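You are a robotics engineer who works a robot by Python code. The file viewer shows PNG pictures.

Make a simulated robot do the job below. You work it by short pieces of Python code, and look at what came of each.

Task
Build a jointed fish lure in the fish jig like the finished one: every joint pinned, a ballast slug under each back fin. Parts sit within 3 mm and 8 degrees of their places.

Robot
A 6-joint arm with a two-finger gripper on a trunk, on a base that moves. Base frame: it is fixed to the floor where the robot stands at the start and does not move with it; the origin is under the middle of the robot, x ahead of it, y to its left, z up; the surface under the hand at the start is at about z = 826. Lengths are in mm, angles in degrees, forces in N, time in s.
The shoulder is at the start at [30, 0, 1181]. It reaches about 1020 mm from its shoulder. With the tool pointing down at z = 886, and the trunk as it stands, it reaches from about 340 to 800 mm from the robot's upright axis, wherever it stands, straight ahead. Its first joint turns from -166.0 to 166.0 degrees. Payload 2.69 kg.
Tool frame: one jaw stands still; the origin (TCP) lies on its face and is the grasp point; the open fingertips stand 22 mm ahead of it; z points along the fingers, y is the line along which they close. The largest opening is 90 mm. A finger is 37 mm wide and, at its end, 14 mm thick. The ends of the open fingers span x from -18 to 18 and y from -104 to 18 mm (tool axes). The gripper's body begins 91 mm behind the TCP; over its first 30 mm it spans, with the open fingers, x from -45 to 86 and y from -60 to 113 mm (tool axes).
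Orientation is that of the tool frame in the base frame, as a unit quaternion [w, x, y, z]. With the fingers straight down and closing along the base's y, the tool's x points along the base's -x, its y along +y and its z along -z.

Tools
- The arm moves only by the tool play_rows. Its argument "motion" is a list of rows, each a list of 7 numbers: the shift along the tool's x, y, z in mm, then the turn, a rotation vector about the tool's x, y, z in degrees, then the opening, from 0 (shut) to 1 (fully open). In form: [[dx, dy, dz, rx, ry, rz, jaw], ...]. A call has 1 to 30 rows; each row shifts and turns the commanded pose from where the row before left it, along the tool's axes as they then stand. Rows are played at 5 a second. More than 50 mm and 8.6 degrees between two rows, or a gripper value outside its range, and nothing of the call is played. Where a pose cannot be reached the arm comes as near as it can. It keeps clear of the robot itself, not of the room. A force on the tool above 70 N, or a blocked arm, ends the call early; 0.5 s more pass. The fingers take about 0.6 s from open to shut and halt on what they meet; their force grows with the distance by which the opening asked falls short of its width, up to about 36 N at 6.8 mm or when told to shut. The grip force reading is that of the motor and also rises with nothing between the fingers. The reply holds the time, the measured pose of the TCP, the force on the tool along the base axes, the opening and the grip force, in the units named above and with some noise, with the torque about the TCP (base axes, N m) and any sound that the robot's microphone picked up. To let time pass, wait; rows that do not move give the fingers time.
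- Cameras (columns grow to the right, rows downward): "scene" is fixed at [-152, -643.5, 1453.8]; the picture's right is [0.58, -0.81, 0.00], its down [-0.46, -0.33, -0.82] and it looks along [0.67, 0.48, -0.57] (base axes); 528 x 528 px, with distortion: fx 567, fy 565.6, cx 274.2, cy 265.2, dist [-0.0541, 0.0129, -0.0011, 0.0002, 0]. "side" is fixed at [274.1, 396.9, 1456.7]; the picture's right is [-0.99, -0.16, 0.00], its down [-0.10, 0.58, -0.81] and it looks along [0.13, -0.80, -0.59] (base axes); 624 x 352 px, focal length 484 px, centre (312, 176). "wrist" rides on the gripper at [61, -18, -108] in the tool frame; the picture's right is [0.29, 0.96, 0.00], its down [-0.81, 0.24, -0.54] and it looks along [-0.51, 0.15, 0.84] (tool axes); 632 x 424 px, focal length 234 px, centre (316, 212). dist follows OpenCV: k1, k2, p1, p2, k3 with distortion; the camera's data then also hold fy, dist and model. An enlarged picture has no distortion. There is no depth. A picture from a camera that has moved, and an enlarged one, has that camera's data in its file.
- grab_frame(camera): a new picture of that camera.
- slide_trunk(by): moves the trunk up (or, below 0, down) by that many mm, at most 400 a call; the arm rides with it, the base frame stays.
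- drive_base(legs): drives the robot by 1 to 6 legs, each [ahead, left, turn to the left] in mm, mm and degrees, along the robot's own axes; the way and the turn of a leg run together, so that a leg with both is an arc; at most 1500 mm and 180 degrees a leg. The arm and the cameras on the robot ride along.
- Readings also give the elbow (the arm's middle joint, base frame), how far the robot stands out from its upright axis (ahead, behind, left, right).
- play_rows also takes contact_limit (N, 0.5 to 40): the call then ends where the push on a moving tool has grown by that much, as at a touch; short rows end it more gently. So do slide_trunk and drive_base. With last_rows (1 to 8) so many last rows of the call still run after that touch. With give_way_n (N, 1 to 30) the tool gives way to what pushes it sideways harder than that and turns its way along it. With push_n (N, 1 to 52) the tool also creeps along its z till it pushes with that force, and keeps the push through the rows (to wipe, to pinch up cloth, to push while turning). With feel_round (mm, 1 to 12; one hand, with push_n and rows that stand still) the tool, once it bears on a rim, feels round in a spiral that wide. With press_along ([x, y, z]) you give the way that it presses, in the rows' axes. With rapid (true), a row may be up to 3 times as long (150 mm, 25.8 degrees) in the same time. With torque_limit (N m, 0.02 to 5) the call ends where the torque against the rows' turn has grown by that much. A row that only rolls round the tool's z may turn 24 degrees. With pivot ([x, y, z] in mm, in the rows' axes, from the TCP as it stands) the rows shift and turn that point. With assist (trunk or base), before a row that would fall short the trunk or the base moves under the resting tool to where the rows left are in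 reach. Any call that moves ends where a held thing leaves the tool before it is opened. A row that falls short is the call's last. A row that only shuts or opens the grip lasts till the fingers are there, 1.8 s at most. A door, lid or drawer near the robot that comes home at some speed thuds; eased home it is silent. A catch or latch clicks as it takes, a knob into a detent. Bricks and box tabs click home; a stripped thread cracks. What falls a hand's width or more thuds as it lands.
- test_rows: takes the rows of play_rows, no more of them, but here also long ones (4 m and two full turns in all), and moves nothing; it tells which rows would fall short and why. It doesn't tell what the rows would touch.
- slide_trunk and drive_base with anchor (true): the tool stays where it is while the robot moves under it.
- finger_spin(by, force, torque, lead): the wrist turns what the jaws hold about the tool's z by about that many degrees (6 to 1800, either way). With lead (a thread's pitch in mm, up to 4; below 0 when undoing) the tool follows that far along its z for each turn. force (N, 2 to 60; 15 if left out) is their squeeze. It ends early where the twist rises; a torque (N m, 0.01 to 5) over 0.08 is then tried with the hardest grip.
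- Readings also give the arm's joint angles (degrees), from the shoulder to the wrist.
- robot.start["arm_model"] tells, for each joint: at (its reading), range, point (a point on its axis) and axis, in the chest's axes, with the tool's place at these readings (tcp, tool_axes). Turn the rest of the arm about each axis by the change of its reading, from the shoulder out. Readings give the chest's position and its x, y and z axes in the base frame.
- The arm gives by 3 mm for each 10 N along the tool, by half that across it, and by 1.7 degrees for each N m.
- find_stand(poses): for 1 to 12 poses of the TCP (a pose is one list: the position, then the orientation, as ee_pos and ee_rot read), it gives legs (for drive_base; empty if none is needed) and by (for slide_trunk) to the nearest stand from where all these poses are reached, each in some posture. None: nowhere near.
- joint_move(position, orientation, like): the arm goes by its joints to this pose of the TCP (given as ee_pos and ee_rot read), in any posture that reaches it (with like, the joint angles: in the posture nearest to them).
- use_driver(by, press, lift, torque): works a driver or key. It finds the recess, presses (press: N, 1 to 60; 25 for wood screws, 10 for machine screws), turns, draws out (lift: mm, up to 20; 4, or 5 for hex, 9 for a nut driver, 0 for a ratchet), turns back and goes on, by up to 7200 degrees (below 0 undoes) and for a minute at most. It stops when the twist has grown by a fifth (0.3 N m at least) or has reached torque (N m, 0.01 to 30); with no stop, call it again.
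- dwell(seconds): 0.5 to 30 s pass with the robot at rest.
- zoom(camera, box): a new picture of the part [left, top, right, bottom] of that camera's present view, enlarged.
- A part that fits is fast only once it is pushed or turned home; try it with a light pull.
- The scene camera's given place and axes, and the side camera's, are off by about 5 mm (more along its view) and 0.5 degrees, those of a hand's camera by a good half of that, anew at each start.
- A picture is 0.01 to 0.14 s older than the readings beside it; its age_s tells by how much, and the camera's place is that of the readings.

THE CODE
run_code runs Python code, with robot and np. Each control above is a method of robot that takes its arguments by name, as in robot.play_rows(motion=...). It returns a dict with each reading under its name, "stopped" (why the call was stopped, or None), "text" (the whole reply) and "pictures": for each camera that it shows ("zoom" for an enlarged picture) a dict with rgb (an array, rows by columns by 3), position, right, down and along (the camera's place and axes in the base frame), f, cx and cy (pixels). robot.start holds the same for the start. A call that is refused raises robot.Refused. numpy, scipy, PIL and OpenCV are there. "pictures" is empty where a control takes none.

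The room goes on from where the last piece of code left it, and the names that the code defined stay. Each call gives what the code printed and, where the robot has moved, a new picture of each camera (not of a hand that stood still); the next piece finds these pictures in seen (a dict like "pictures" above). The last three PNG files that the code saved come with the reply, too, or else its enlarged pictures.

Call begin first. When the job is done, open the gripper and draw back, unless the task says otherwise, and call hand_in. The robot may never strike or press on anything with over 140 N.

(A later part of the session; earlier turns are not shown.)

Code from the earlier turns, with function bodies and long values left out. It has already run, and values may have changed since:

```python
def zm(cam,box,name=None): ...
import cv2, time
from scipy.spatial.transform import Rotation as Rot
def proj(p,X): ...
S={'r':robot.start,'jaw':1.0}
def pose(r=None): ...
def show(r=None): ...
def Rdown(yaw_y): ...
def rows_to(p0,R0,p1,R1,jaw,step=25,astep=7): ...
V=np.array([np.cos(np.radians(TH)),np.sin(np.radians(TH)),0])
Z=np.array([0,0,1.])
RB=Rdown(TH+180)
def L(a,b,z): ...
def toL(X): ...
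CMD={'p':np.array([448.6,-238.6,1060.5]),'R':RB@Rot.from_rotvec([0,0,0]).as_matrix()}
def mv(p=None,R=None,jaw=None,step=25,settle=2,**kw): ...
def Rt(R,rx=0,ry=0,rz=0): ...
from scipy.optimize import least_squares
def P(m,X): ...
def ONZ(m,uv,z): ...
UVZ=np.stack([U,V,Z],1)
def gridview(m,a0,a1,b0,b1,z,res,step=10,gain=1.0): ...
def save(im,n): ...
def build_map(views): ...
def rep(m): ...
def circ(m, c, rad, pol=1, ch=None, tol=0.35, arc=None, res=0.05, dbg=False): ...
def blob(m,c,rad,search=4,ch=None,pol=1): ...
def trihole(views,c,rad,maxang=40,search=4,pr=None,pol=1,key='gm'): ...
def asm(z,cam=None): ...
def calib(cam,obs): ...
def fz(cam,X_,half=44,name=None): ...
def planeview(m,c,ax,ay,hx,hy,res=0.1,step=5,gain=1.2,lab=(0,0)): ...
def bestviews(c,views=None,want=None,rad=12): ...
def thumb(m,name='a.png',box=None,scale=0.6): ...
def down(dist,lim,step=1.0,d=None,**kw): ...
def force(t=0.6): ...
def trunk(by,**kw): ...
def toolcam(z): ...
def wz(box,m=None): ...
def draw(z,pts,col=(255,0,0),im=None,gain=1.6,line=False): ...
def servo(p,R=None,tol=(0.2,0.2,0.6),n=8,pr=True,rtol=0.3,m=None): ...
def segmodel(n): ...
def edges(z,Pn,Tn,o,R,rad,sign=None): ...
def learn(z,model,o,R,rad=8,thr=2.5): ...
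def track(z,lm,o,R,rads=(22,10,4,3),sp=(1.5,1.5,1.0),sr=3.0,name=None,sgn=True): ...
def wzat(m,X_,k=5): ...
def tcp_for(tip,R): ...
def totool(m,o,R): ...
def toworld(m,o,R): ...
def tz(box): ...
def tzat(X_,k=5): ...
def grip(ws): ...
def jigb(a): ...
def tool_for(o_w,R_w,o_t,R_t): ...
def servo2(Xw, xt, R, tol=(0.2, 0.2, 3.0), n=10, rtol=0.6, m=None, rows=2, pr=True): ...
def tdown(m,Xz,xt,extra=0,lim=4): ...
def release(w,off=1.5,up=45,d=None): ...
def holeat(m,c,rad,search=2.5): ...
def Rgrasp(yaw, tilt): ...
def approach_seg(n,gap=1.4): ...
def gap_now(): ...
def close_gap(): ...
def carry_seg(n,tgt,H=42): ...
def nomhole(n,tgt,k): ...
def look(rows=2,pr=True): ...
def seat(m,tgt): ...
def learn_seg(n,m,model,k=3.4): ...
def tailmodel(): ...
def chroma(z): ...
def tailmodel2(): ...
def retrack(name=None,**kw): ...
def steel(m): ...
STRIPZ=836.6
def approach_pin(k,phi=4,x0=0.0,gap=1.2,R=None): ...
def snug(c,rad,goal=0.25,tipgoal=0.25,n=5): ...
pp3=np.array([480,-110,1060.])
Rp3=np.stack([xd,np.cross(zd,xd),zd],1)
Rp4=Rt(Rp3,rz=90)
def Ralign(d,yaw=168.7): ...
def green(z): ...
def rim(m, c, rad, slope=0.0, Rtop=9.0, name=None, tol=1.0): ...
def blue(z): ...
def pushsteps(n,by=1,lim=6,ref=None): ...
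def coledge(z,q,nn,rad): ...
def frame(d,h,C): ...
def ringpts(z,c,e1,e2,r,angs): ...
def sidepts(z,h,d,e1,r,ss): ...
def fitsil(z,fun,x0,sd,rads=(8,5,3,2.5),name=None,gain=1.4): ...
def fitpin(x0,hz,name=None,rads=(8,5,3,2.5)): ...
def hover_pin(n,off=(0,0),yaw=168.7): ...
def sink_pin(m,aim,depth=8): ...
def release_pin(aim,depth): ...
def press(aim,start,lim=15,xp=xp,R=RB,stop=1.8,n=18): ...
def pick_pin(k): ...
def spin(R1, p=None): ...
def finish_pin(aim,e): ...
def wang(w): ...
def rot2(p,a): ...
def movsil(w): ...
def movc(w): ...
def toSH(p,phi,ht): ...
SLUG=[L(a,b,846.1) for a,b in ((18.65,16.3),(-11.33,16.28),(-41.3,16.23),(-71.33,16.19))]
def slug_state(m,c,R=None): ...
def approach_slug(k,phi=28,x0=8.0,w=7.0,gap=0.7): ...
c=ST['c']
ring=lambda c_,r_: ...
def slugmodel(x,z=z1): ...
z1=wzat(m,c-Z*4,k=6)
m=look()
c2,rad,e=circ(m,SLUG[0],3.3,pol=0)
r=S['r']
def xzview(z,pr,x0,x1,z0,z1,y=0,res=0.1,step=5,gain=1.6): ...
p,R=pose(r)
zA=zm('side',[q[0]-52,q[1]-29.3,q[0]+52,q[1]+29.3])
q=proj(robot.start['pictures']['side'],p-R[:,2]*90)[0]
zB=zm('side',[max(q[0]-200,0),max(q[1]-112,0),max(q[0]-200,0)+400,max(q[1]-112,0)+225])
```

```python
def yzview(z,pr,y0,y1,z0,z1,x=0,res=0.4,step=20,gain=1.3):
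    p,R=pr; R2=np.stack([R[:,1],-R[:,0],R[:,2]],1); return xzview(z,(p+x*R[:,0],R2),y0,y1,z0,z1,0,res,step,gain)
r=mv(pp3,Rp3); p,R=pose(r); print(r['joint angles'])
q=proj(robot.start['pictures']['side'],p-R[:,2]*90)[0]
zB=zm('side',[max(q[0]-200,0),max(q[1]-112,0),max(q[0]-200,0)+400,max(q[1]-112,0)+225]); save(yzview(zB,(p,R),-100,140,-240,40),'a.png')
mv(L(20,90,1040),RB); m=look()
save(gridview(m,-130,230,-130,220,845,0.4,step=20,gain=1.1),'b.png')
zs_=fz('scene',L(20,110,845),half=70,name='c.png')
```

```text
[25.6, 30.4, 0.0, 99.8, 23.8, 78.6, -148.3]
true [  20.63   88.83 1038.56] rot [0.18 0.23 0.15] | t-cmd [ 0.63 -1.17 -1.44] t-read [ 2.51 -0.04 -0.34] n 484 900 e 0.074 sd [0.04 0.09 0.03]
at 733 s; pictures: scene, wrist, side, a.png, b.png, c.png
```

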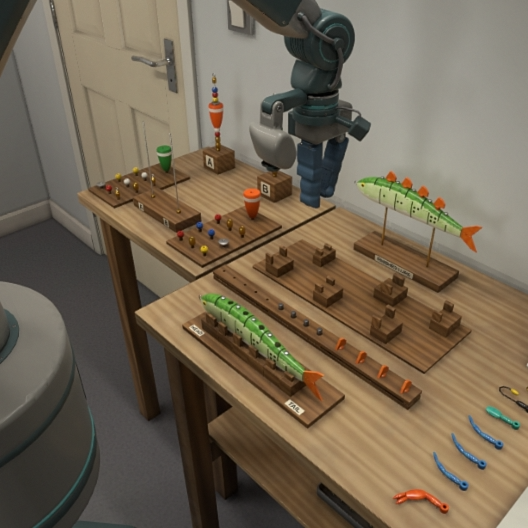

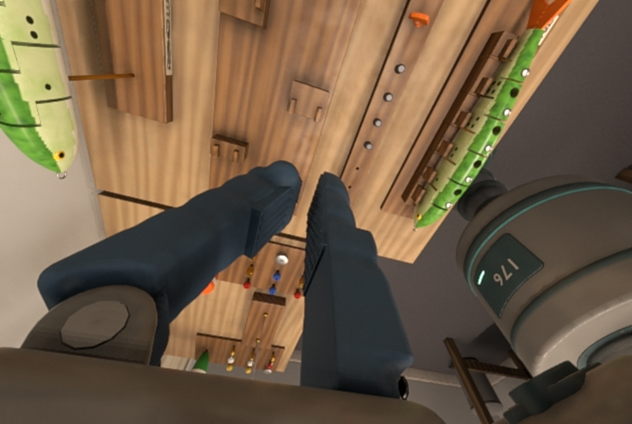

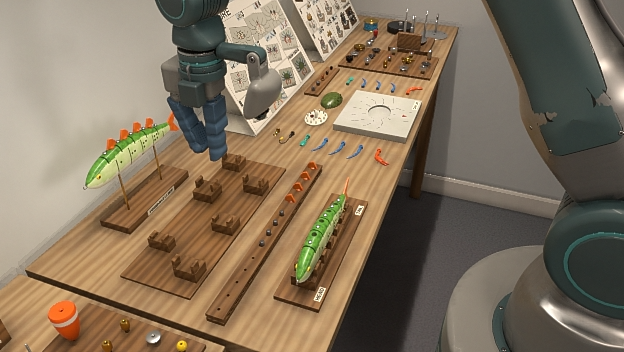

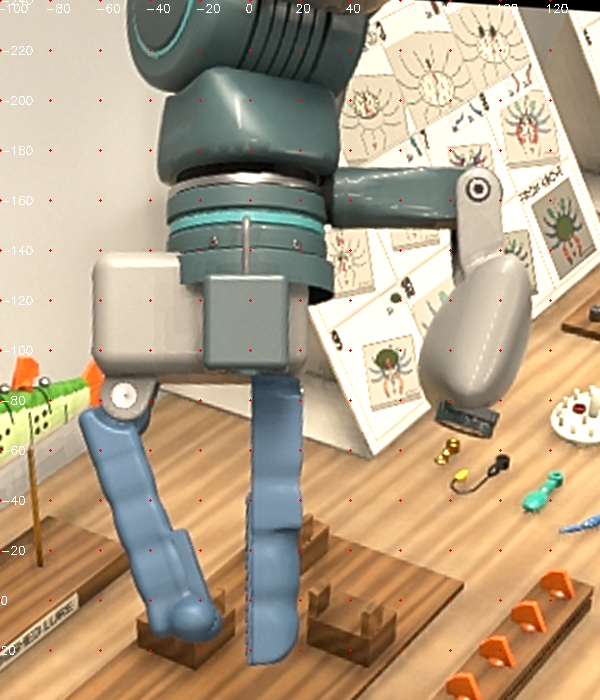

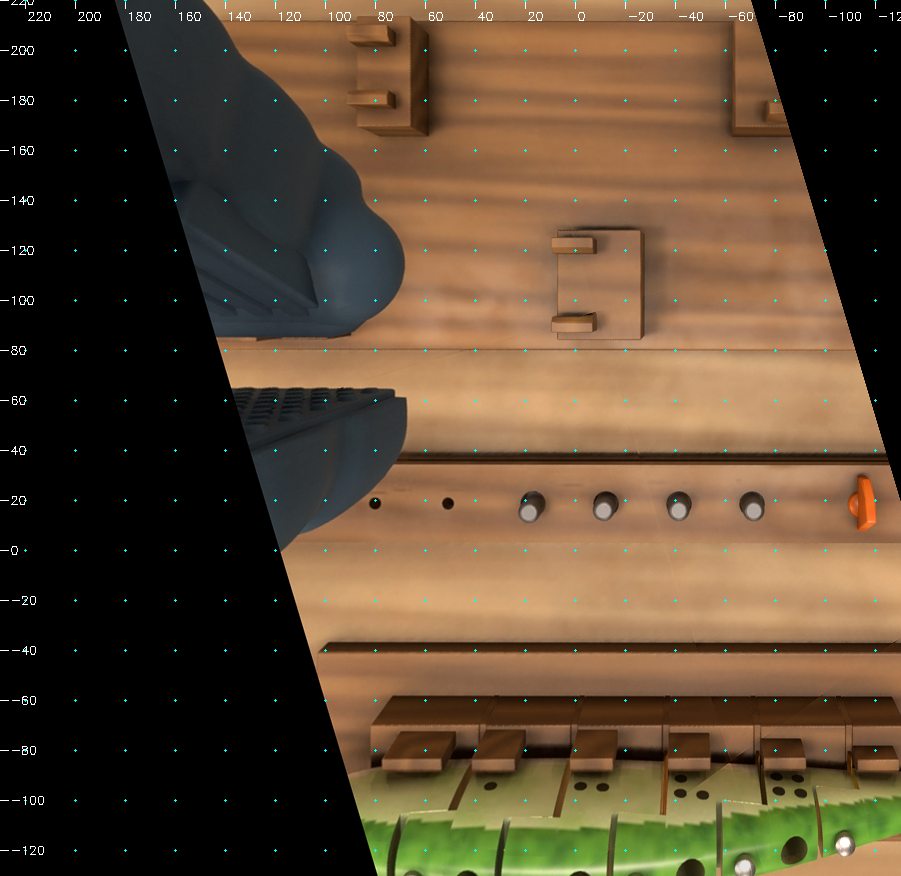

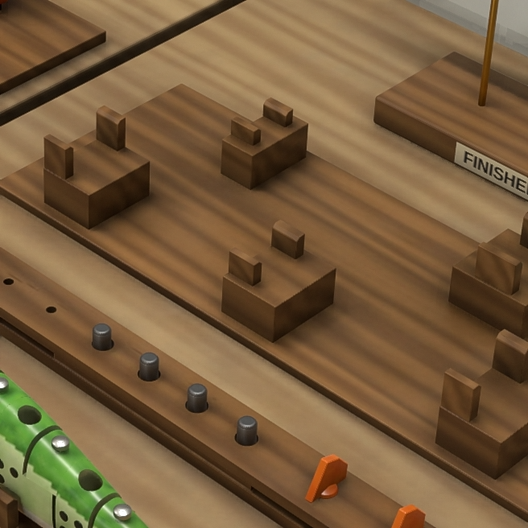

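```python
zS=fz('side',L(60,110,845),half=90); zC=zs_
def uvL(z,uv,zz): return toL(ONZ(z,np.array(uv,float),zz))
# cradle corners read from the scene close-up: (bottom, top) of upright edges
for nm,ub,ut in [('mid block',(275,341),(275,311)),('head block',(90,227),(90,200)),('tail block',(500,477),(500,444)),('far',(251,187),(251,161))]:
    for zb in (822.5,824.5):
        X0=ONZ(zC,np.array(ub,float),zb); hs=np.arange(0,60,0.1); e=np.linalg.norm(P(zC,X0+hs[:,None]*Z)-ut,axis=1); print(nm,toL(X0),'top',zb+hs[e.argmin()])
for nm,ub,ut in [('mid post near',(255,287),(255,266)),('mid post far',(298,259),(298,238)),('head post near',(66,181),(66,152)),('head post far',(118,151),(118,122)),('tail post',(474,421),(474,388))]:
    X0=ONZ(zC,np.array(ub,float),845); hs=np.arange(0,60,0.1); e=np.linalg.norm(P(zC,X0+hs[:,None]*Z)-ut,axis=1); print(nm,toL(X0),'top',845+hs[e.argmin()])
sc=asm(seen['scene'],'scene'); sd=asm(seen['side'],'side')
z2=fz('scene',L(330,150,860),half=100); save(z2['rgb'],'a.png'); save(zS['rgb'],'b.png')
for nm,uv,zz in [('orange bobber base',(253,218),830),('B stand',(275,200),820),('A stand',(218,172),820),('green bobber',(165,173),830)]:
    print(nm,toL(ONZ(dict(sc,f=567,cx=274.2,cy=265.2),np.array(uv,float),zz)))
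```

```text
mid block [-24.21  88.38 822.5 ] top 840.7
mid block [-25.76  86.51 824.5 ] top 842.6
head block [102.13  88.77 822.5 ] top 839.5
head block [100.19  86.9  824.5 ] top 841.4
tail block [-155.11   89.32  822.5 ] top 841.5
tail block [-156.25   87.45  824.5 ] top 843.5
far [ 68.46 173.24 822.5 ] top 839.0
far [ 66.63 171.11 824.5 ] top 840.9
mid post near [ -8.36  90.39 845.  ] top 857.5
mid post far [ -8.16 121.29 845.  ] top 857.6
head post near [116.87  86.25 845.  ] top 862.8
head post far [117.47 123.91 845.  ] top 863.0
tail post [-138.59   88.69  845.  ] top 863.6
orange bobber base [288.64 195.06 830.  ]
B stand [326.5  298.68 820.  ]
A stand [535.98 297.1  820.  ]
green bobber [609.48 185.59 830.  ]
at 733 s; pictures: a.png, b.png
```

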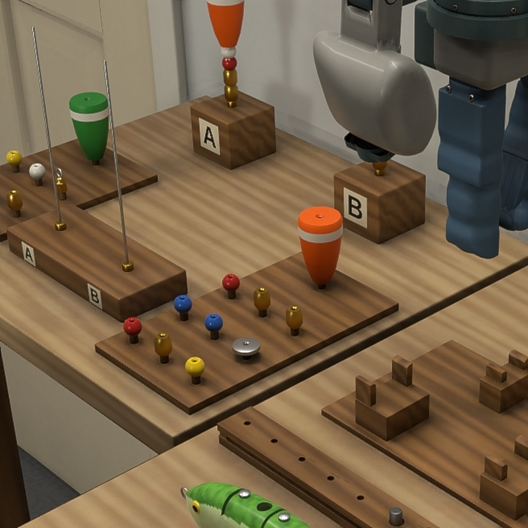

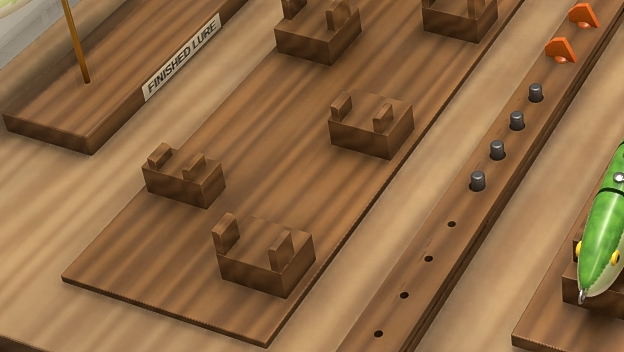

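```python
def boxpts(x0,x1,y0,y1,z0,z1,s=4.0):
    g=[np.linspace(a,b,max(int((b-a)/s)+1,2)) for a,b in ((x0,x1),(y0,y1),(z0,z1))]
    X=np.stack(np.meshgrid(*g,indexing='ij'),-1); k=np.zeros(X.shape[:3],bool); k[[0,-1]]=True;k[:,[0,-1]]=True;k[:,:,[0,-1]]=True; return X[k]
def cylpts(r,z0,z1):
    a=np.radians(np.arange(0,360,8)); return np.array([[r*np.cos(t),r*np.sin(t),z_] for t in a for z_ in np.arange(z0,z1+1,5)])
sph=np.random.RandomState(0).randn(1500,3); sph/=np.linalg.norm(sph,axis=1,keepdims=True)
HAND={'housing':boxpts(-30,30,-63,23,-137,-87),'box':boxpts(-46,46,-19,17,-127,-88),'unit':boxpts(-37,37,68,113,-137,-66),'wrist':np.vstack([cylpts(40,-210,-135),sph*62+[0,0,-238]]),
      'fingers':np.vstack([boxpts(-18.5,18.5,0,22,-90,-20)]+[boxpts(-18.5,18.5,-42-0.36*(-z_-20)-2,-20-0.36*(-z_-20),z_-5,z_) for z_ in np.arange(-20,-80,-5)])}
OBS={'strip':(-260,200,0,37,818,836.6),'mid':(-27,8,84,129,818,844),'midposts':(-10,9,87,126,818,858),'head':(99,137,84,129,818,843),'headposts':(114,137,84,129,818,864),'far':(59,90,166,213,818,853),
     'rack':(-200,170,78,215,818,825),'table':(-400,700,-150,400,700,818.5),'jigbase':(-190,110,-135,-42,818,829),'jig':(-140,85,-112,-63,818,868),'fish':(-172,108,-106,-70,850,908),'bobber':(270,308,176,214,818,892),'beads':(265,330,40,170,818,850),'lure':(-190,130,285,340,818,1030),'fins':(-243,-110,4,29,836,856)}
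def clear(p,R,skip=()):
    out=[]
    for hn,pts in HAND.items():
        X=toL(p+pts@R.T)
        for on,b in OBS.items():
            if (hn,on) in skip: continue
            lo=np.array(b[0::2]);hi=np.array(b[1::2]); q=np.maximum(lo-X,X-hi); d=np.linalg.norm(np.maximum(q,0),axis=1)+np.minimum(q.max(1),0); out.append((round(float(d.min()),1),hn,on))
    return sorted(out)
def Rlay(g,psi,phi=0):
    R=Rt(Rdown(168.6-g),ry=psi); d=R[:,2]*[1,1,0]; d/=np.linalg.norm(d); R2=Rot.from_rotvec(d*np.radians(phi)).as_matrix()@R
    if phi and R2[2,1]<0: R2=Rot.from_rotvec(-d*np.radians(phi)).as_matrix()@R
    return R2
XS=np.array([-14.2,-3.9,6.4])
print(np.round(Rlay(35,70).T@UVZ,2))
for psi in (66,70):
  for k in range(4):
    s=''
    for g in (20,25,30,35,40,45):
        R=Rlay(g,psi); low=-(R@[-17.2,0,23.4])[2]+0.5+(R@XS)[2]; Xw=SLUG[k].copy(); Xw[2]=STRIPZ+low; cl=clear(Xw-R@XS,R,skip=[('fingers','strip')]); s+=' | g%d %s'%(g,' '.join(map(str,cl[0])))
    print(psi,k,'%.1f'%low,s)
AM=robot.start['arm_model']
def FK(q,r=None):
    r=r or S['r']; Rr=np.eye(3); t=np.zeros(3)
    for i in range(7):
        ax=np.array(AM['axis'][i]); 
        if not ax.any(): continue
        Ri=Rot.from_rotvec(ax/np.linalg.norm(ax)*np.radians(q[i]-AM['at'][i])).as_matrix(); pt=np.array(AM['point'][i]); t=t+Rr@(pt-Ri@pt); Rr=Rr@Ri
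    A=np.array(r['chest axes']).T; return np.array(r['chest position'])+A@(t+Rr@AM['tcp']),A@Rr@np.array(AM['tool_axes']).T
def IK(p,R,q0,dz=0):
    ix=[0,1,3,4,5,6]; q=np.array(q0,float)
    def f(x):
        q[ix]=x; p1,R1=FK(q); return np.r_[p1+Z*dz-p,200*Rot.from_matrix(R1.T@R).as_rotvec()]
    o=least_squares(f,q[ix]); f(o.x); return q,np.linalg.norm(o.fun)
q0=S['r']['joint angles']; print(FK(q0)[0],pose(S['r'])[0],S['r']['trunk travel left (down, up)'])
for X_ in (SLUG[0],SLUG[3],L(26,-88,912),L(-82,-88,895)):
    q=q0
    for psi in (0,20,40,55,70):
        R=Rlay(30,psi); q,e=IK(X_-R@XS,R,q)
    print(q,round(e,2))
```

```text
[[-0.28 -0.2   0.94]
 [ 0.57 -0.82  0.  ]
 [-0.77 -0.54 -0.34]]
66 0 10.2  | g20 -0.3 unit fish | g25 3.4 box headposts | g30 0.9 box headposts | g35 0.9 box headposts | g40 0.9 box headposts | g45 0.9 box headposts
66 1 10.2  | g20 -4.6 unit fish | g25 2.3 unit fish | g30 6.9 fingers midposts | g35 6.3 fingers midposts | g40 6.0 fingers midposts | g45 6.2 fingers midposts
66 2 10.2  | g20 -5.4 unit jig | g25 2.3 unit fish | g30 10.8 unit fish | g35 12.3 housing midposts | g40 12.3 housing midposts | g45 8.2 box midposts
66 3 10.2  | g20 -5.4 unit jig | g25 2.2 unit fish | g30 6.3 box midposts | g35 -0.1 box midposts | g40 -1.9 box midposts | g45 -1.9 box midposts
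70 0 9.1  | g20 0.7 unit fish | g25 -1.8 box headposts | g30 -5.5 box headposts | g35 -5.5 box headposts | g40 -5.5 box headposts | g45 -5.5 box headposts
70 1 9.1  | g20 -4.4 unit fish | g25 3.5 unit fish | g30 3.3 fingers midposts | g35 2.3 fingers midposts | g40 1.7 fingers midposts | g45 1.7 fingers midposts
70 2 9.1  | g20 -6.1 unit jig | g25 2.4 unit jig | g30 4.9 housing midposts | g35 4.8 housing midposts | g40 4.8 housing midposts | g45 4.8 housing midposts
70 3 9.1  | g20 -6.2 unit jig | g25 2.4 unit jig | g30 4.8 housing midposts | g35 -1.9 box midposts | g40 -7.4 box midposts | g45 -6.9 box midposts
[ 538.06 -237.42 1040.71] [ 540.7 -239.8 1038.9] [-208.0, 332.0]
code102:20: RuntimeWarning: invalid value encountered in divide
  R=Rt(Rdown(168.6-g),ry=psi); d=R[:,2]*[1,1,0]; d/=np.linalg.norm(d); R2=Rot.from_rotvec(d*np.radians(phi)).as_matrix()@R
numpy/linalg/_linalg.py:2431: RuntimeWarning: invalid value encountered in det
  r = _umath_linalg.det(a, signature=signature)
Traceback (most recent call last):
  File "code102", line 48, in <module>
    R=Rlay(30,psi); q,e=IK(X_-R@XS,R,q)
                        ~~^^^^^^^^^^^^^
  File "code102", line 43, in IK
    o=least_squares(f,q[ix]); f(o.x); return q,np.linalg.norm(o.fun)
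  File "code102", line 42, in f
    q[ix]=x; p1,R1=FK(q); return np.r_[p1+Z*dz-p,200*Rot.from_matrix(R1.T@R).as_rotvec()]
                                                     ~~~~~~~~~~~~~~~^^^^^^^^
numpy.linalg.LinAlgError: SVD did not converge
at 733 s; pictures: none, as the robot has not moved
```

```python
def Rlay(g,psi,phi=0):
    R0=Rdown(168.6-g); return Rt(Rt(R0,rx=-phi),ry=psi)
print(np.round(Rlay(30,66,5).T@UVZ,2))
for X_ in (SLUG[0],SLUG[3],L(26,-88,912),L(-82,-88,895)):
    q=q0
    for psi in (0,20,40,55,66):
        R=Rlay(27,psi); q,e=IK(X_-R@XS,R,q)
    print(q,round(e,2))
def graspz(R):
    # height of the roll's end centre over the surface on which the fixed finger's corner rests
    return (R@XS)[2]-((R@[-15.7,1.0,21.9])[2]-2.0)
for k,g in enumerate((23,29,32,28)):
    R=Rlay(g,66); Xw=SLUG[k].copy(); Xw[2]=STRIPZ+graspz(R); print(k,round(graspz(R),2),clear(Xw-R@XS,R,skip=[('fingers','strip')])[:4])
for X_ in (L(26,-88,903),L(-10,-88,903),L(-46,-88,897),L(-82,-88,885.7)):
    R=Rlay(28,66); print(clear(X_+Z*9-R@XS,R,skip=[('fingers','fish')])[:3])
R=Rlay(23,66); p1=SLUG[0]+Z*130-R@XS
print(robot.test_rows(motion=rows_to(CMD['p'],CMD['R'],p1,R,0.15,step=50)[:30])['text'])
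```

```text
[[-0.39 -0.13  0.91]
 [ 0.5  -0.86  0.09]
 [-0.77 -0.49 -0.41]]
[  5.14  63.67   0.    91.43 -50.68  80.89 -20.86] 0.0
[ 14.14  63.46   0.    92.06 -58.51  77.59 -22.73] 0.0
[  2.87  48.92   0.   115.23 -50.09  75.72 -13.23] 0.0
[ 16.05  51.03   0.   115.1  -62.77  71.82 -13.46] 0.0
0 9.67 [(3.8, 'unit', 'fish'), (5.8, 'box', 'headposts'), (14.6, 'housing', 'headposts'), (19.0, 'box', 'strip')]
1 9.67 [(6.7, 'fingers', 'midposts'), (9.0, 'unit', 'fish'), (10.7, 'box', 'headposts'), (16.6, 'wrist', 'headposts')]
2 9.67 [(11.2, 'fingers', 'midposts'), (11.8, 'housing', 'midposts'), (14.1, 'unit', 'fish'), (16.6, 'unit', 'jig')]
3 9.67 [(7.4, 'unit', 'fish'), (8.5, 'unit', 'jig'), (9.8, 'box', 'midposts'), (11.8, 'housing', 'midposts')]
[(22.7, 'box', 'fish'), (24.4, 'unit', 'fish'), (29.6, 'housing', 'fish')]
[(16.2, 'unit', 'fish'), (16.7, 'box', 'fish'), (27.6, 'housing', 'fish')]
[(11.7, 'unit', 'fish'), (12.5, 'box', 'fish'), (21.6, 'housing', 'fish')]
[(3.6, 'unit', 'fish'), (9.2, 'box', 'fish'), (10.3, 'housing', 'fish')]
every row is in reach
at 733 s; pictures: scene, wrist, side
```

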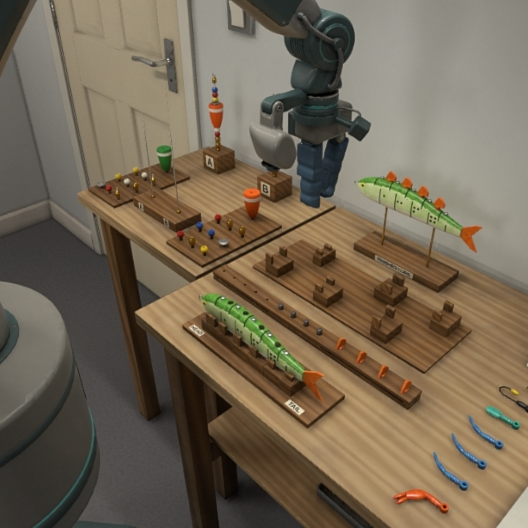

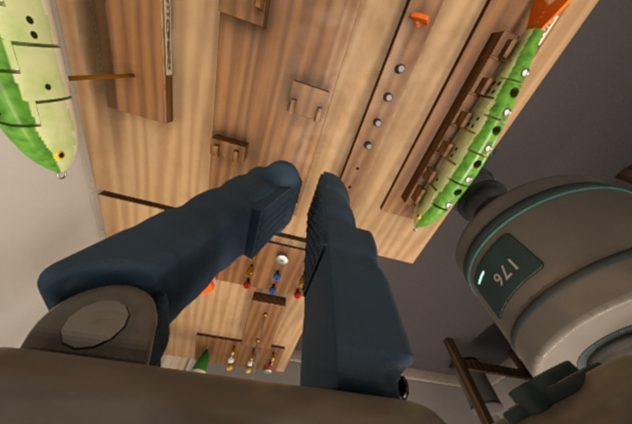

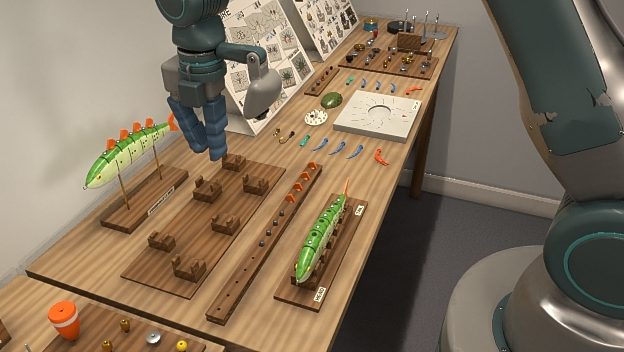

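```python
r=mv(p1,R,jaw=13/90); show(); print(r['joint angles'],r['elbow']); m=look(); thumb(m,'a.png',scale=0.4)
```

```text
t 736.2 p [ 466.2 -223.9  992.5] z [-0.5184, -0.7533, -0.4047] yaw_y 145.46 F [0.5, -0.4, 0.1] T [-0.01, -0.01, 0.0] w 13.3 g 0.1 stop None
[4.6, 46.8, 0.0, 100.8, -52.8, 84.3, -27.7] [354.9, -26.1, 1388.6]
true [ 19.51  12.63 992.3 ] rot [-0.12  0.07  0.02] | t-cmd [-0.73 -0.1   0.62] t-read [ 0.52 -0.06 -0.2 ] n 147 291 e 0.041 sd [0.21 0.36 0.34]
at 736 s; pictures: scene, wrist, side, a.png
```

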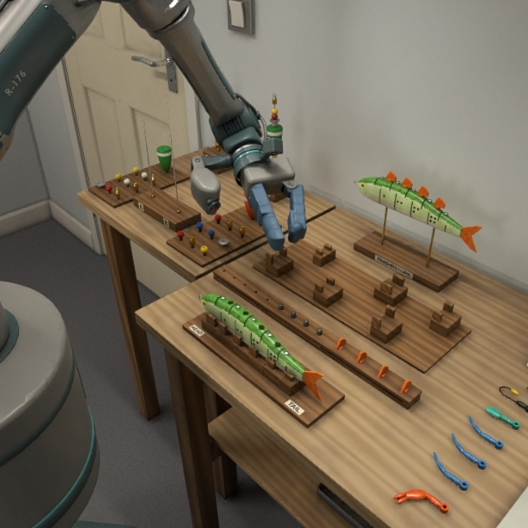

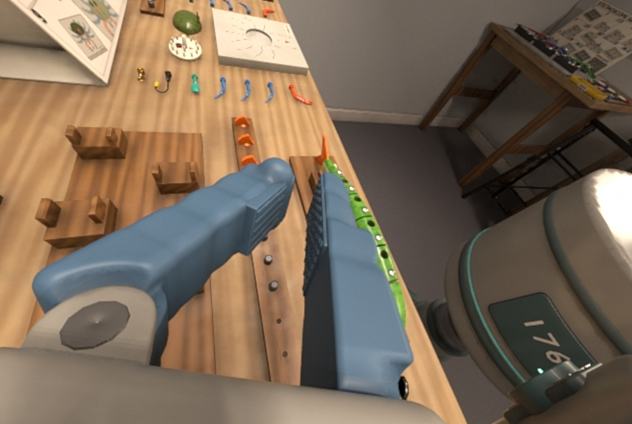

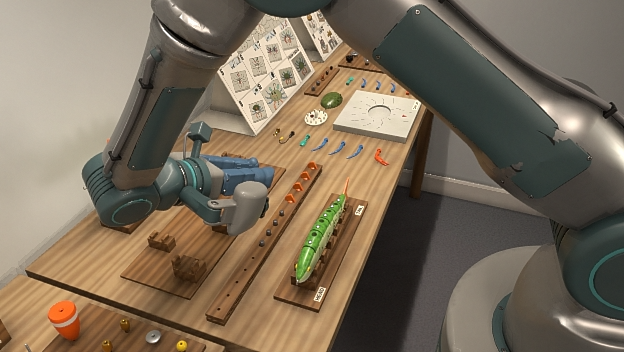

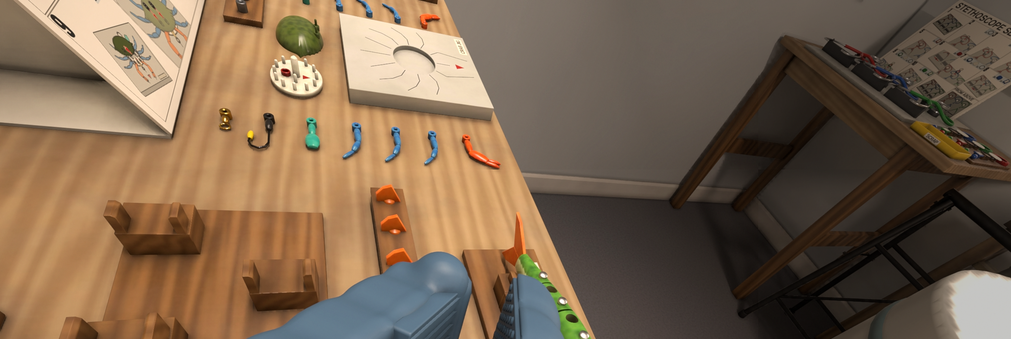

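```python
k=0; g=23; R=Rlay(g,66); c=SLUG[0].copy(); Xw=c.copy(); Xw[2]=STRIPZ+graspz(R); xt=XS+[0,-1.2,0]
mv(Xw+Z*60-R@xt,R,contact_limit=6); m=look(rows=3)
mv(Xw+Z*25-R@xt,R,contact_limit=5); m=servo2(Xw+Z*25,xt,R,tol=(0.5,0.5,2),rows=3); rep(m); print(clear(m['p'],m['R'])[:4])
z1=wzat(m,c-Z*4,k=6); save(draw(z1,np.vstack([ring(c,3.3),ring(c-Z*9.5,4.8)]),gain=1.3),'a.png')
fz('scene',L(70,10,870),half=80,name='b.png'); fz('side',L(70,10,870),half=80,name='c.png');
```

```text
true [ 19.59  11.12 923.21] rot [-0.15 -0.06  0.12] | t-cmd [-1.12 -0.52  1.36] t-read [ 1.02 -0.03 -0.29] n 158 900 e 0.090 sd [0.06 0.14 0.06]
  servo 0 err [-0.71 -0.18  1.75] rot [ 0.03 -0.15 -0.01] n 269
  servo 1 err [-1.19 -0.61 -0.23] rot [ 0.07 -0.05 -0.08] n 257
  servo 2 err [-0.29 -0.69 -0.77] rot [ 0.05 -0.1  -0.04] n 274
  servo 3 err [-0.66  0.35 -0.49] rot [ 0.05 -0.08 -0.05] n 265
  servo 4 err [-0.63  0.36 -0.49] rot [ 0.06 -0.1  -0.05] n 266
  servo 5 err [ 0.27 -0.11 -1.32] rot [ 0.08 -0.06 -0.07] n 258
true [ 20.47  11.74 888.17] rot [-0.02 -0.03  0.02] | t-cmd [-0.53  0.24  0.83] t-read [ 2.52  1.18 -0.33] n 258 900 e 0.066 sd [0.06 0.09 0.06]
[(13.7, 'unit', 'fish'), (25.0, 'box', 'headposts'), (37.2, 'fingers', 'midposts'), (38.5, 'housing', 'headposts')]
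at 745 s; pictures: scene, wrist, side, a.png, b.png, c.png
```

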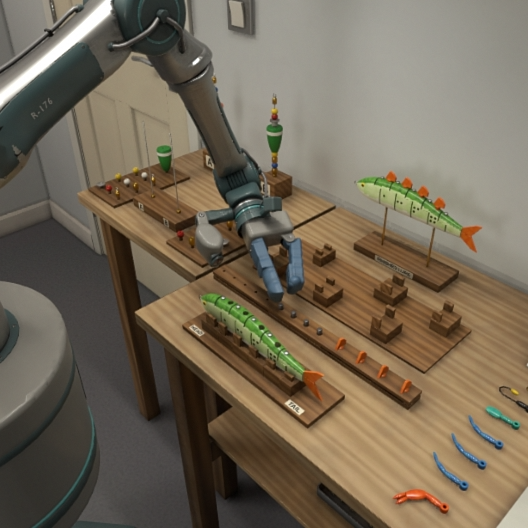

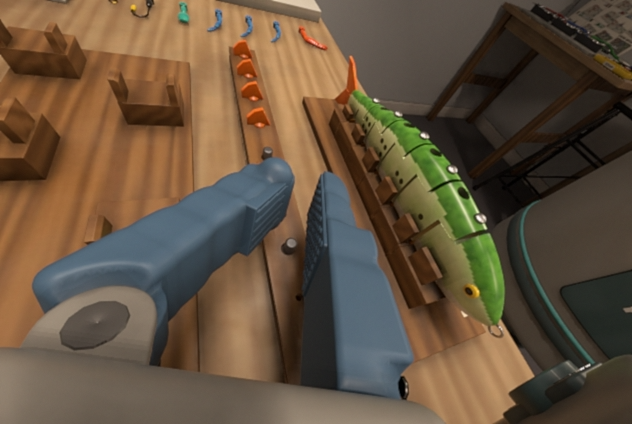

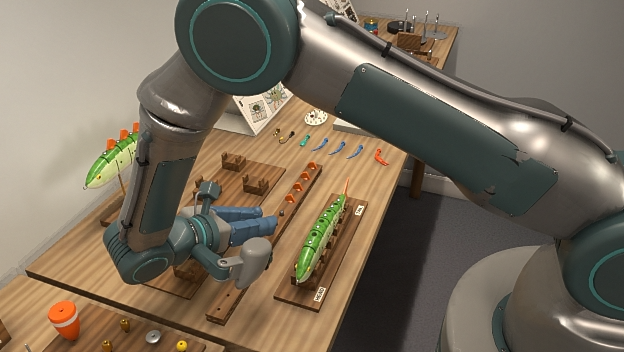

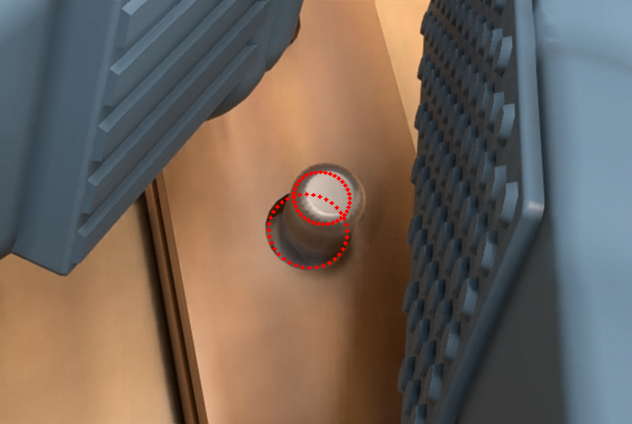

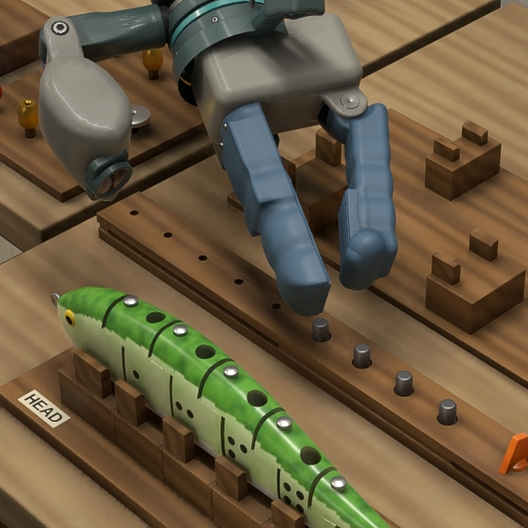

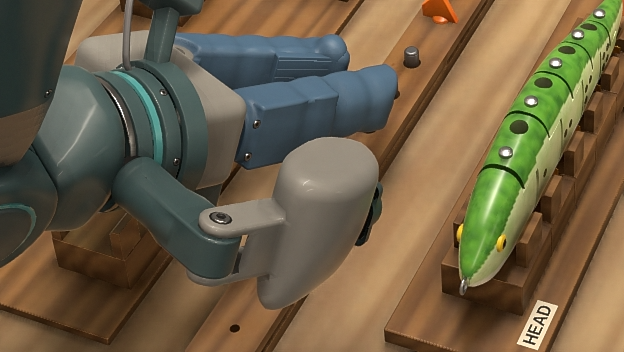

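```python
def lstate(m,c):
    # where the slug's top edge lies in the tool frame against the ideal; height of the finger corner
    R=m['R']; e=c-Z*1.2; t=R.T@(e-m['p'])-XS; d=R[:,2]*[1,1,0]; d/=np.linalg.norm(d); X=m['p']+R@XS
    return 'along %.2f gap %.2f corner %.2f'%((e-X)@d,-t[1],X[2]-graspz(R)-STRIPZ)
c=SLUG[0]-V*0.5
r=trunk(-14,contact_limit=4); m=look(rows=3); print(force(),lstate(m,c))
r=tdown(m,Xw[2]+2,xt,lim=3); m=look(rows=3); print(force(),lstate(m,c))
z1=wzat(m,c-Z*2,k=6); save(draw(z1,np.vstack([ring(c,3.3),ring(SLUG[0]-Z*9.5,4.8)]),gain=1.3),'a.png')
fz('scene',c,half=30,name='b.png'); fz('side',L(90,-20,870),half=60,name='c.png');
```

```text
true [ 21.07  11.94 873.59] rot [ 0.01  0.03 -0.06] | t-cmd [ 0.61  0.2  -0.58] t-read [ 1.19  1.36 -1.71] n 278 811 e 0.064 sd [0.05 0.08 0.05]
[ 0.77  0.25 -0.3 ] along 0.62 gap 0.61 corner 11.76
true [ 20.73  11.88 864.6 ] rot [ 0.02  0.03 -0.03] | t-cmd [-0.35 -0.06  1.01] t-read [1.47 0.36 0.5 ] n 285 691 e 0.063 sd [0.05 0.08 0.06]
[-0.25  0.26 -0.7 ] along 0.27 gap 0.53 corner 2.78
at 749 s; pictures: scene, wrist, side, a.png, b.png, c.png
```

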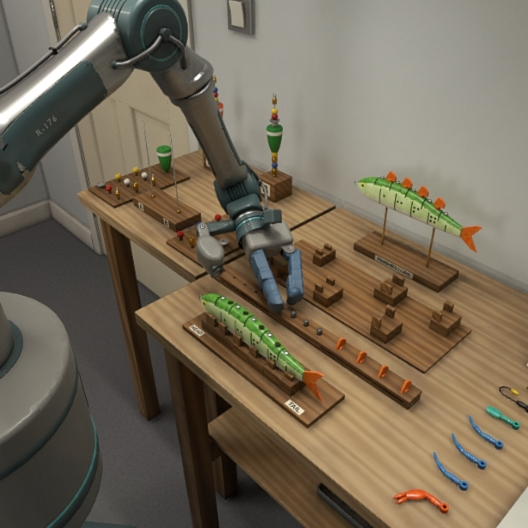

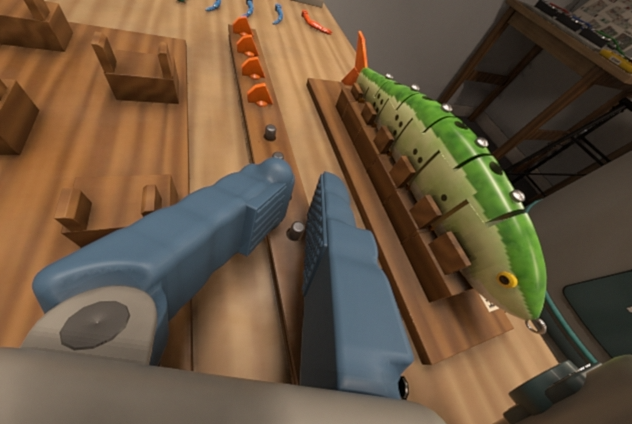

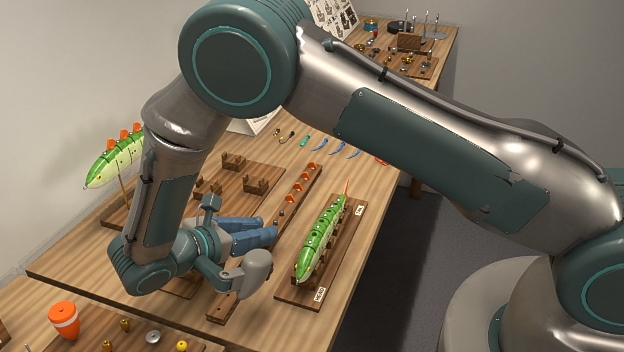

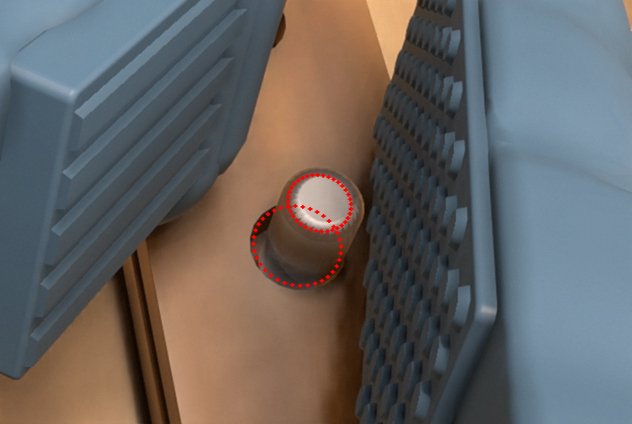

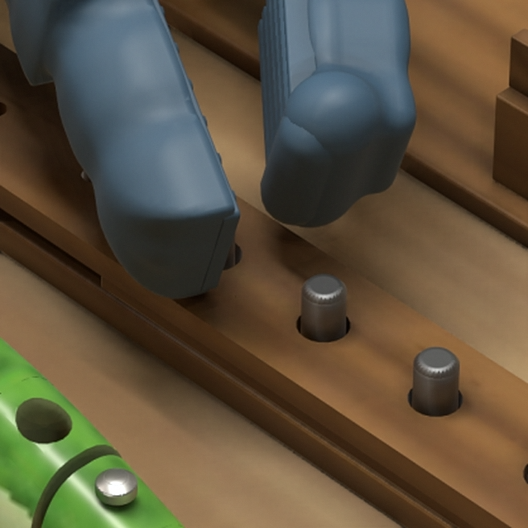

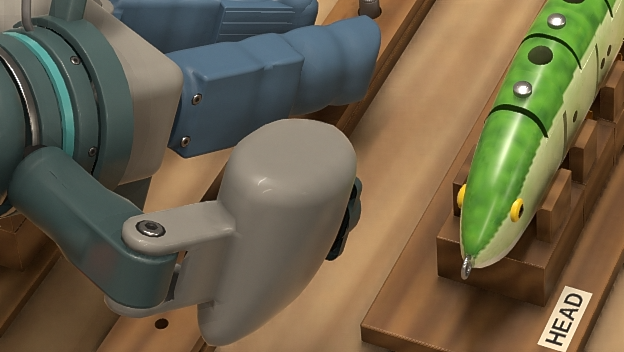

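```python
for by in (-2,-1,-1):
    r=trunk(by); F=force(); m=look(rows=3,pr=False); print(F,lstate(m,c))
    if F[2]>1.0: break
z1=wzat(m,c-Z*2,k=6); save(draw(z1,np.vstack([ring(c,3.3),ring(SLUG[0]-Z*9.5,4.8)]),gain=1.3),'a.png')
fz('scene',c,half=30,name='b.png');
```

```text
[ 0.67 -0.75 -0.3 ] along 0.38 gap 0.72 corner 0.05
[-0.43 -0.12 -0.4 ] along 1.01 gap 0.67 corner -1.19
[0.41 0.02 0.9 ] along 0.42 gap 0.45 corner -1.64
at 753 s; pictures: scene, wrist, side, a.png, b.png
```

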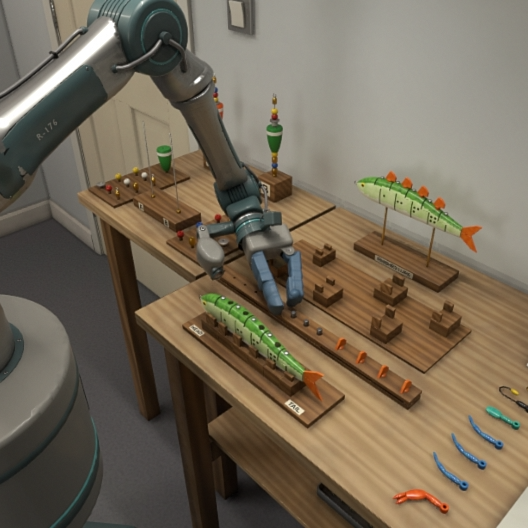

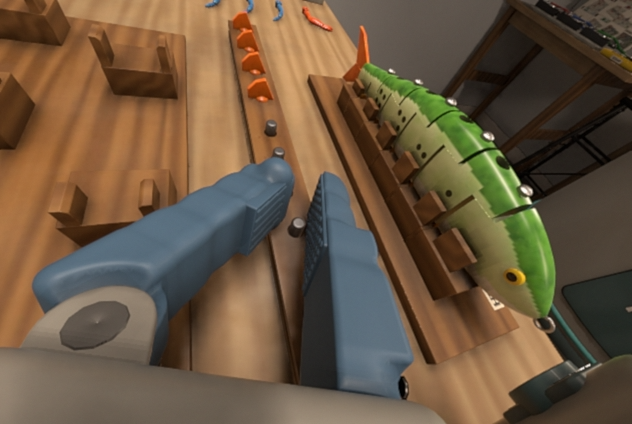

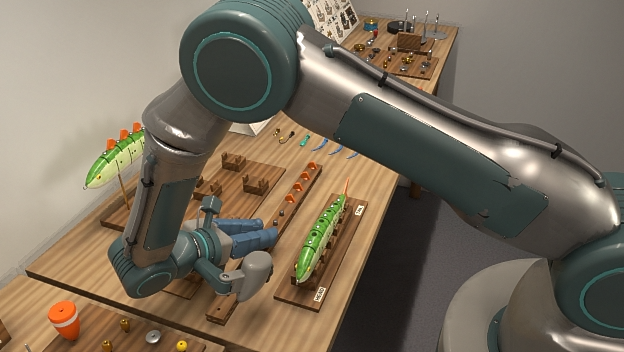

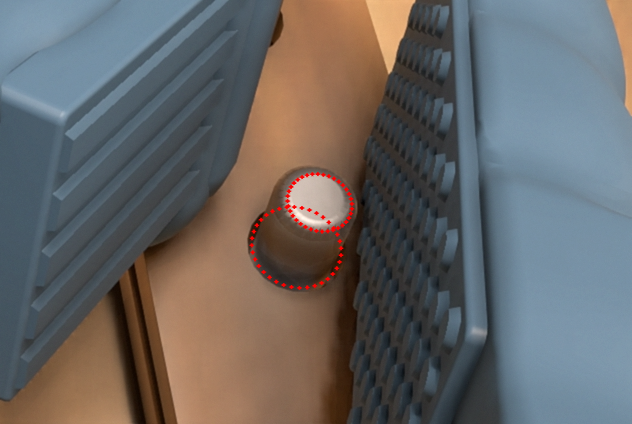

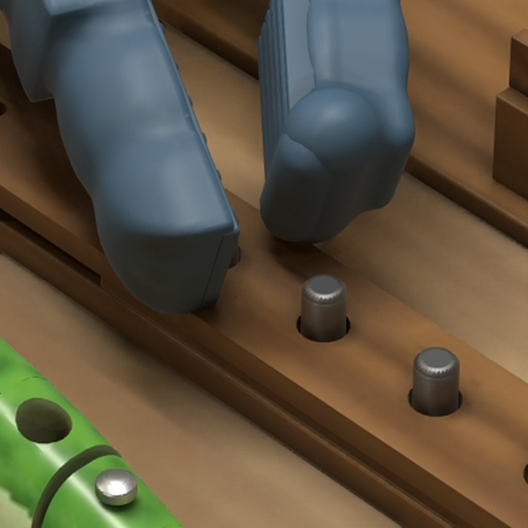

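```python
r=grip([9.5,6.0]); m=look(rows=3,pr=False); print(force(),lstate(m,c)); show()
z1=wzat(m,c-Z*2,k=6); save(draw(z1,np.vstack([ring(c,3.3),ring(SLUG[0]-Z*9.5,4.8)]),gain=1.3),'a.png')
fz('scene',c,half=30,name='b.png');
```

```text
grip w 6.8 g 26.0 F [-0.14  0.33  0.9 ]
[-0.79 -0.35  1.6 ] along 0.74 gap 0.84 corner -1.69
t 754.7 p [ 465.5 -222.6  860.5] z [-0.5183, -0.7544, -0.4029] yaw_y 145.56 F [-0.5, -0.7, 1.6] T [0.01, 0.01, 0.0] w 6.8 g 25.3 stop None
at 755 s; pictures: scene, wrist, side, a.png, b.png
```

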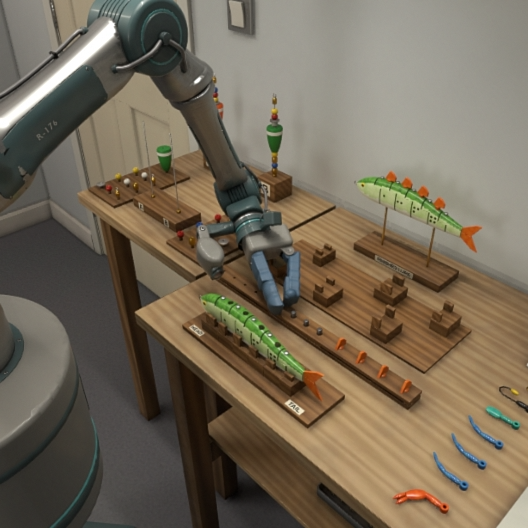

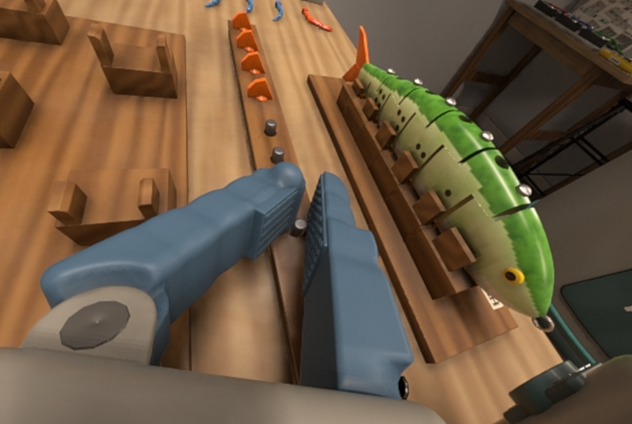

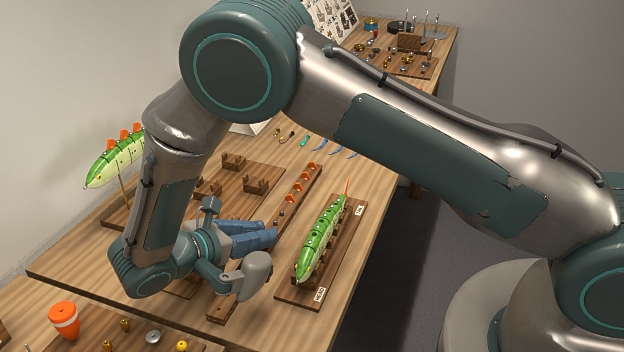

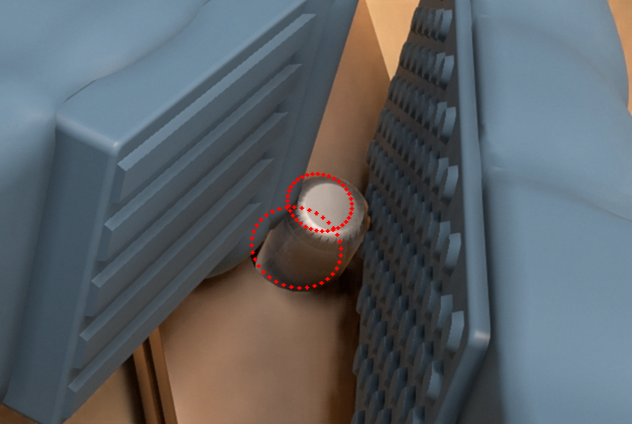

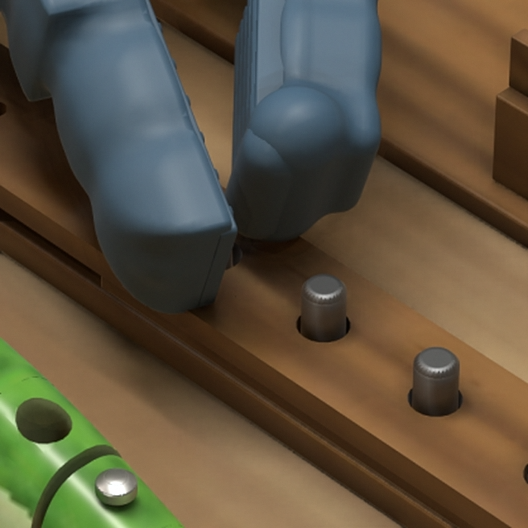

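```python
def avgz(Xt,n=2):
    zs=[tzat(Xt,k=6) for i in range(n)]; z=dict(zs[0]); z['rgb']=np.mean([q['rgb'].astype(float) for q in zs],0).astype(np.uint8); return z
za=avgz(XS)
r=trunk(3); print(force(0.5),r['gripper_width'],r['grip_force']); zb=avgz(XS)
print(force(6),S['r']['gripper_width'],S['r']['grip_force']); zc=avgz(XS); m=look(rows=3,pr=False); print(lstate(m,c))
q=P(za,XS).astype(int); print(q)
save(np.hstack([cv2.resize(np.clip(z_['rgb'][q[1]-80:q[1]+120,q[0]-100:q[0]+80]*1.4,0,255).astype(np.uint8),None,fx=2,fy=2,interpolation=cv2.INTER_CUBIC) for z_ in (za,zb,zc)]),'a.png')
```

```text
[-0.06 -0.29 -0.1 ] 6.8 25.6
[-0.65 -0.18  0.2 ] 6.8 25.7
along 0.43 gap 0.89 corner 1.18
[315 211]
at 762 s; pictures: scene, wrist, side, a.png
```

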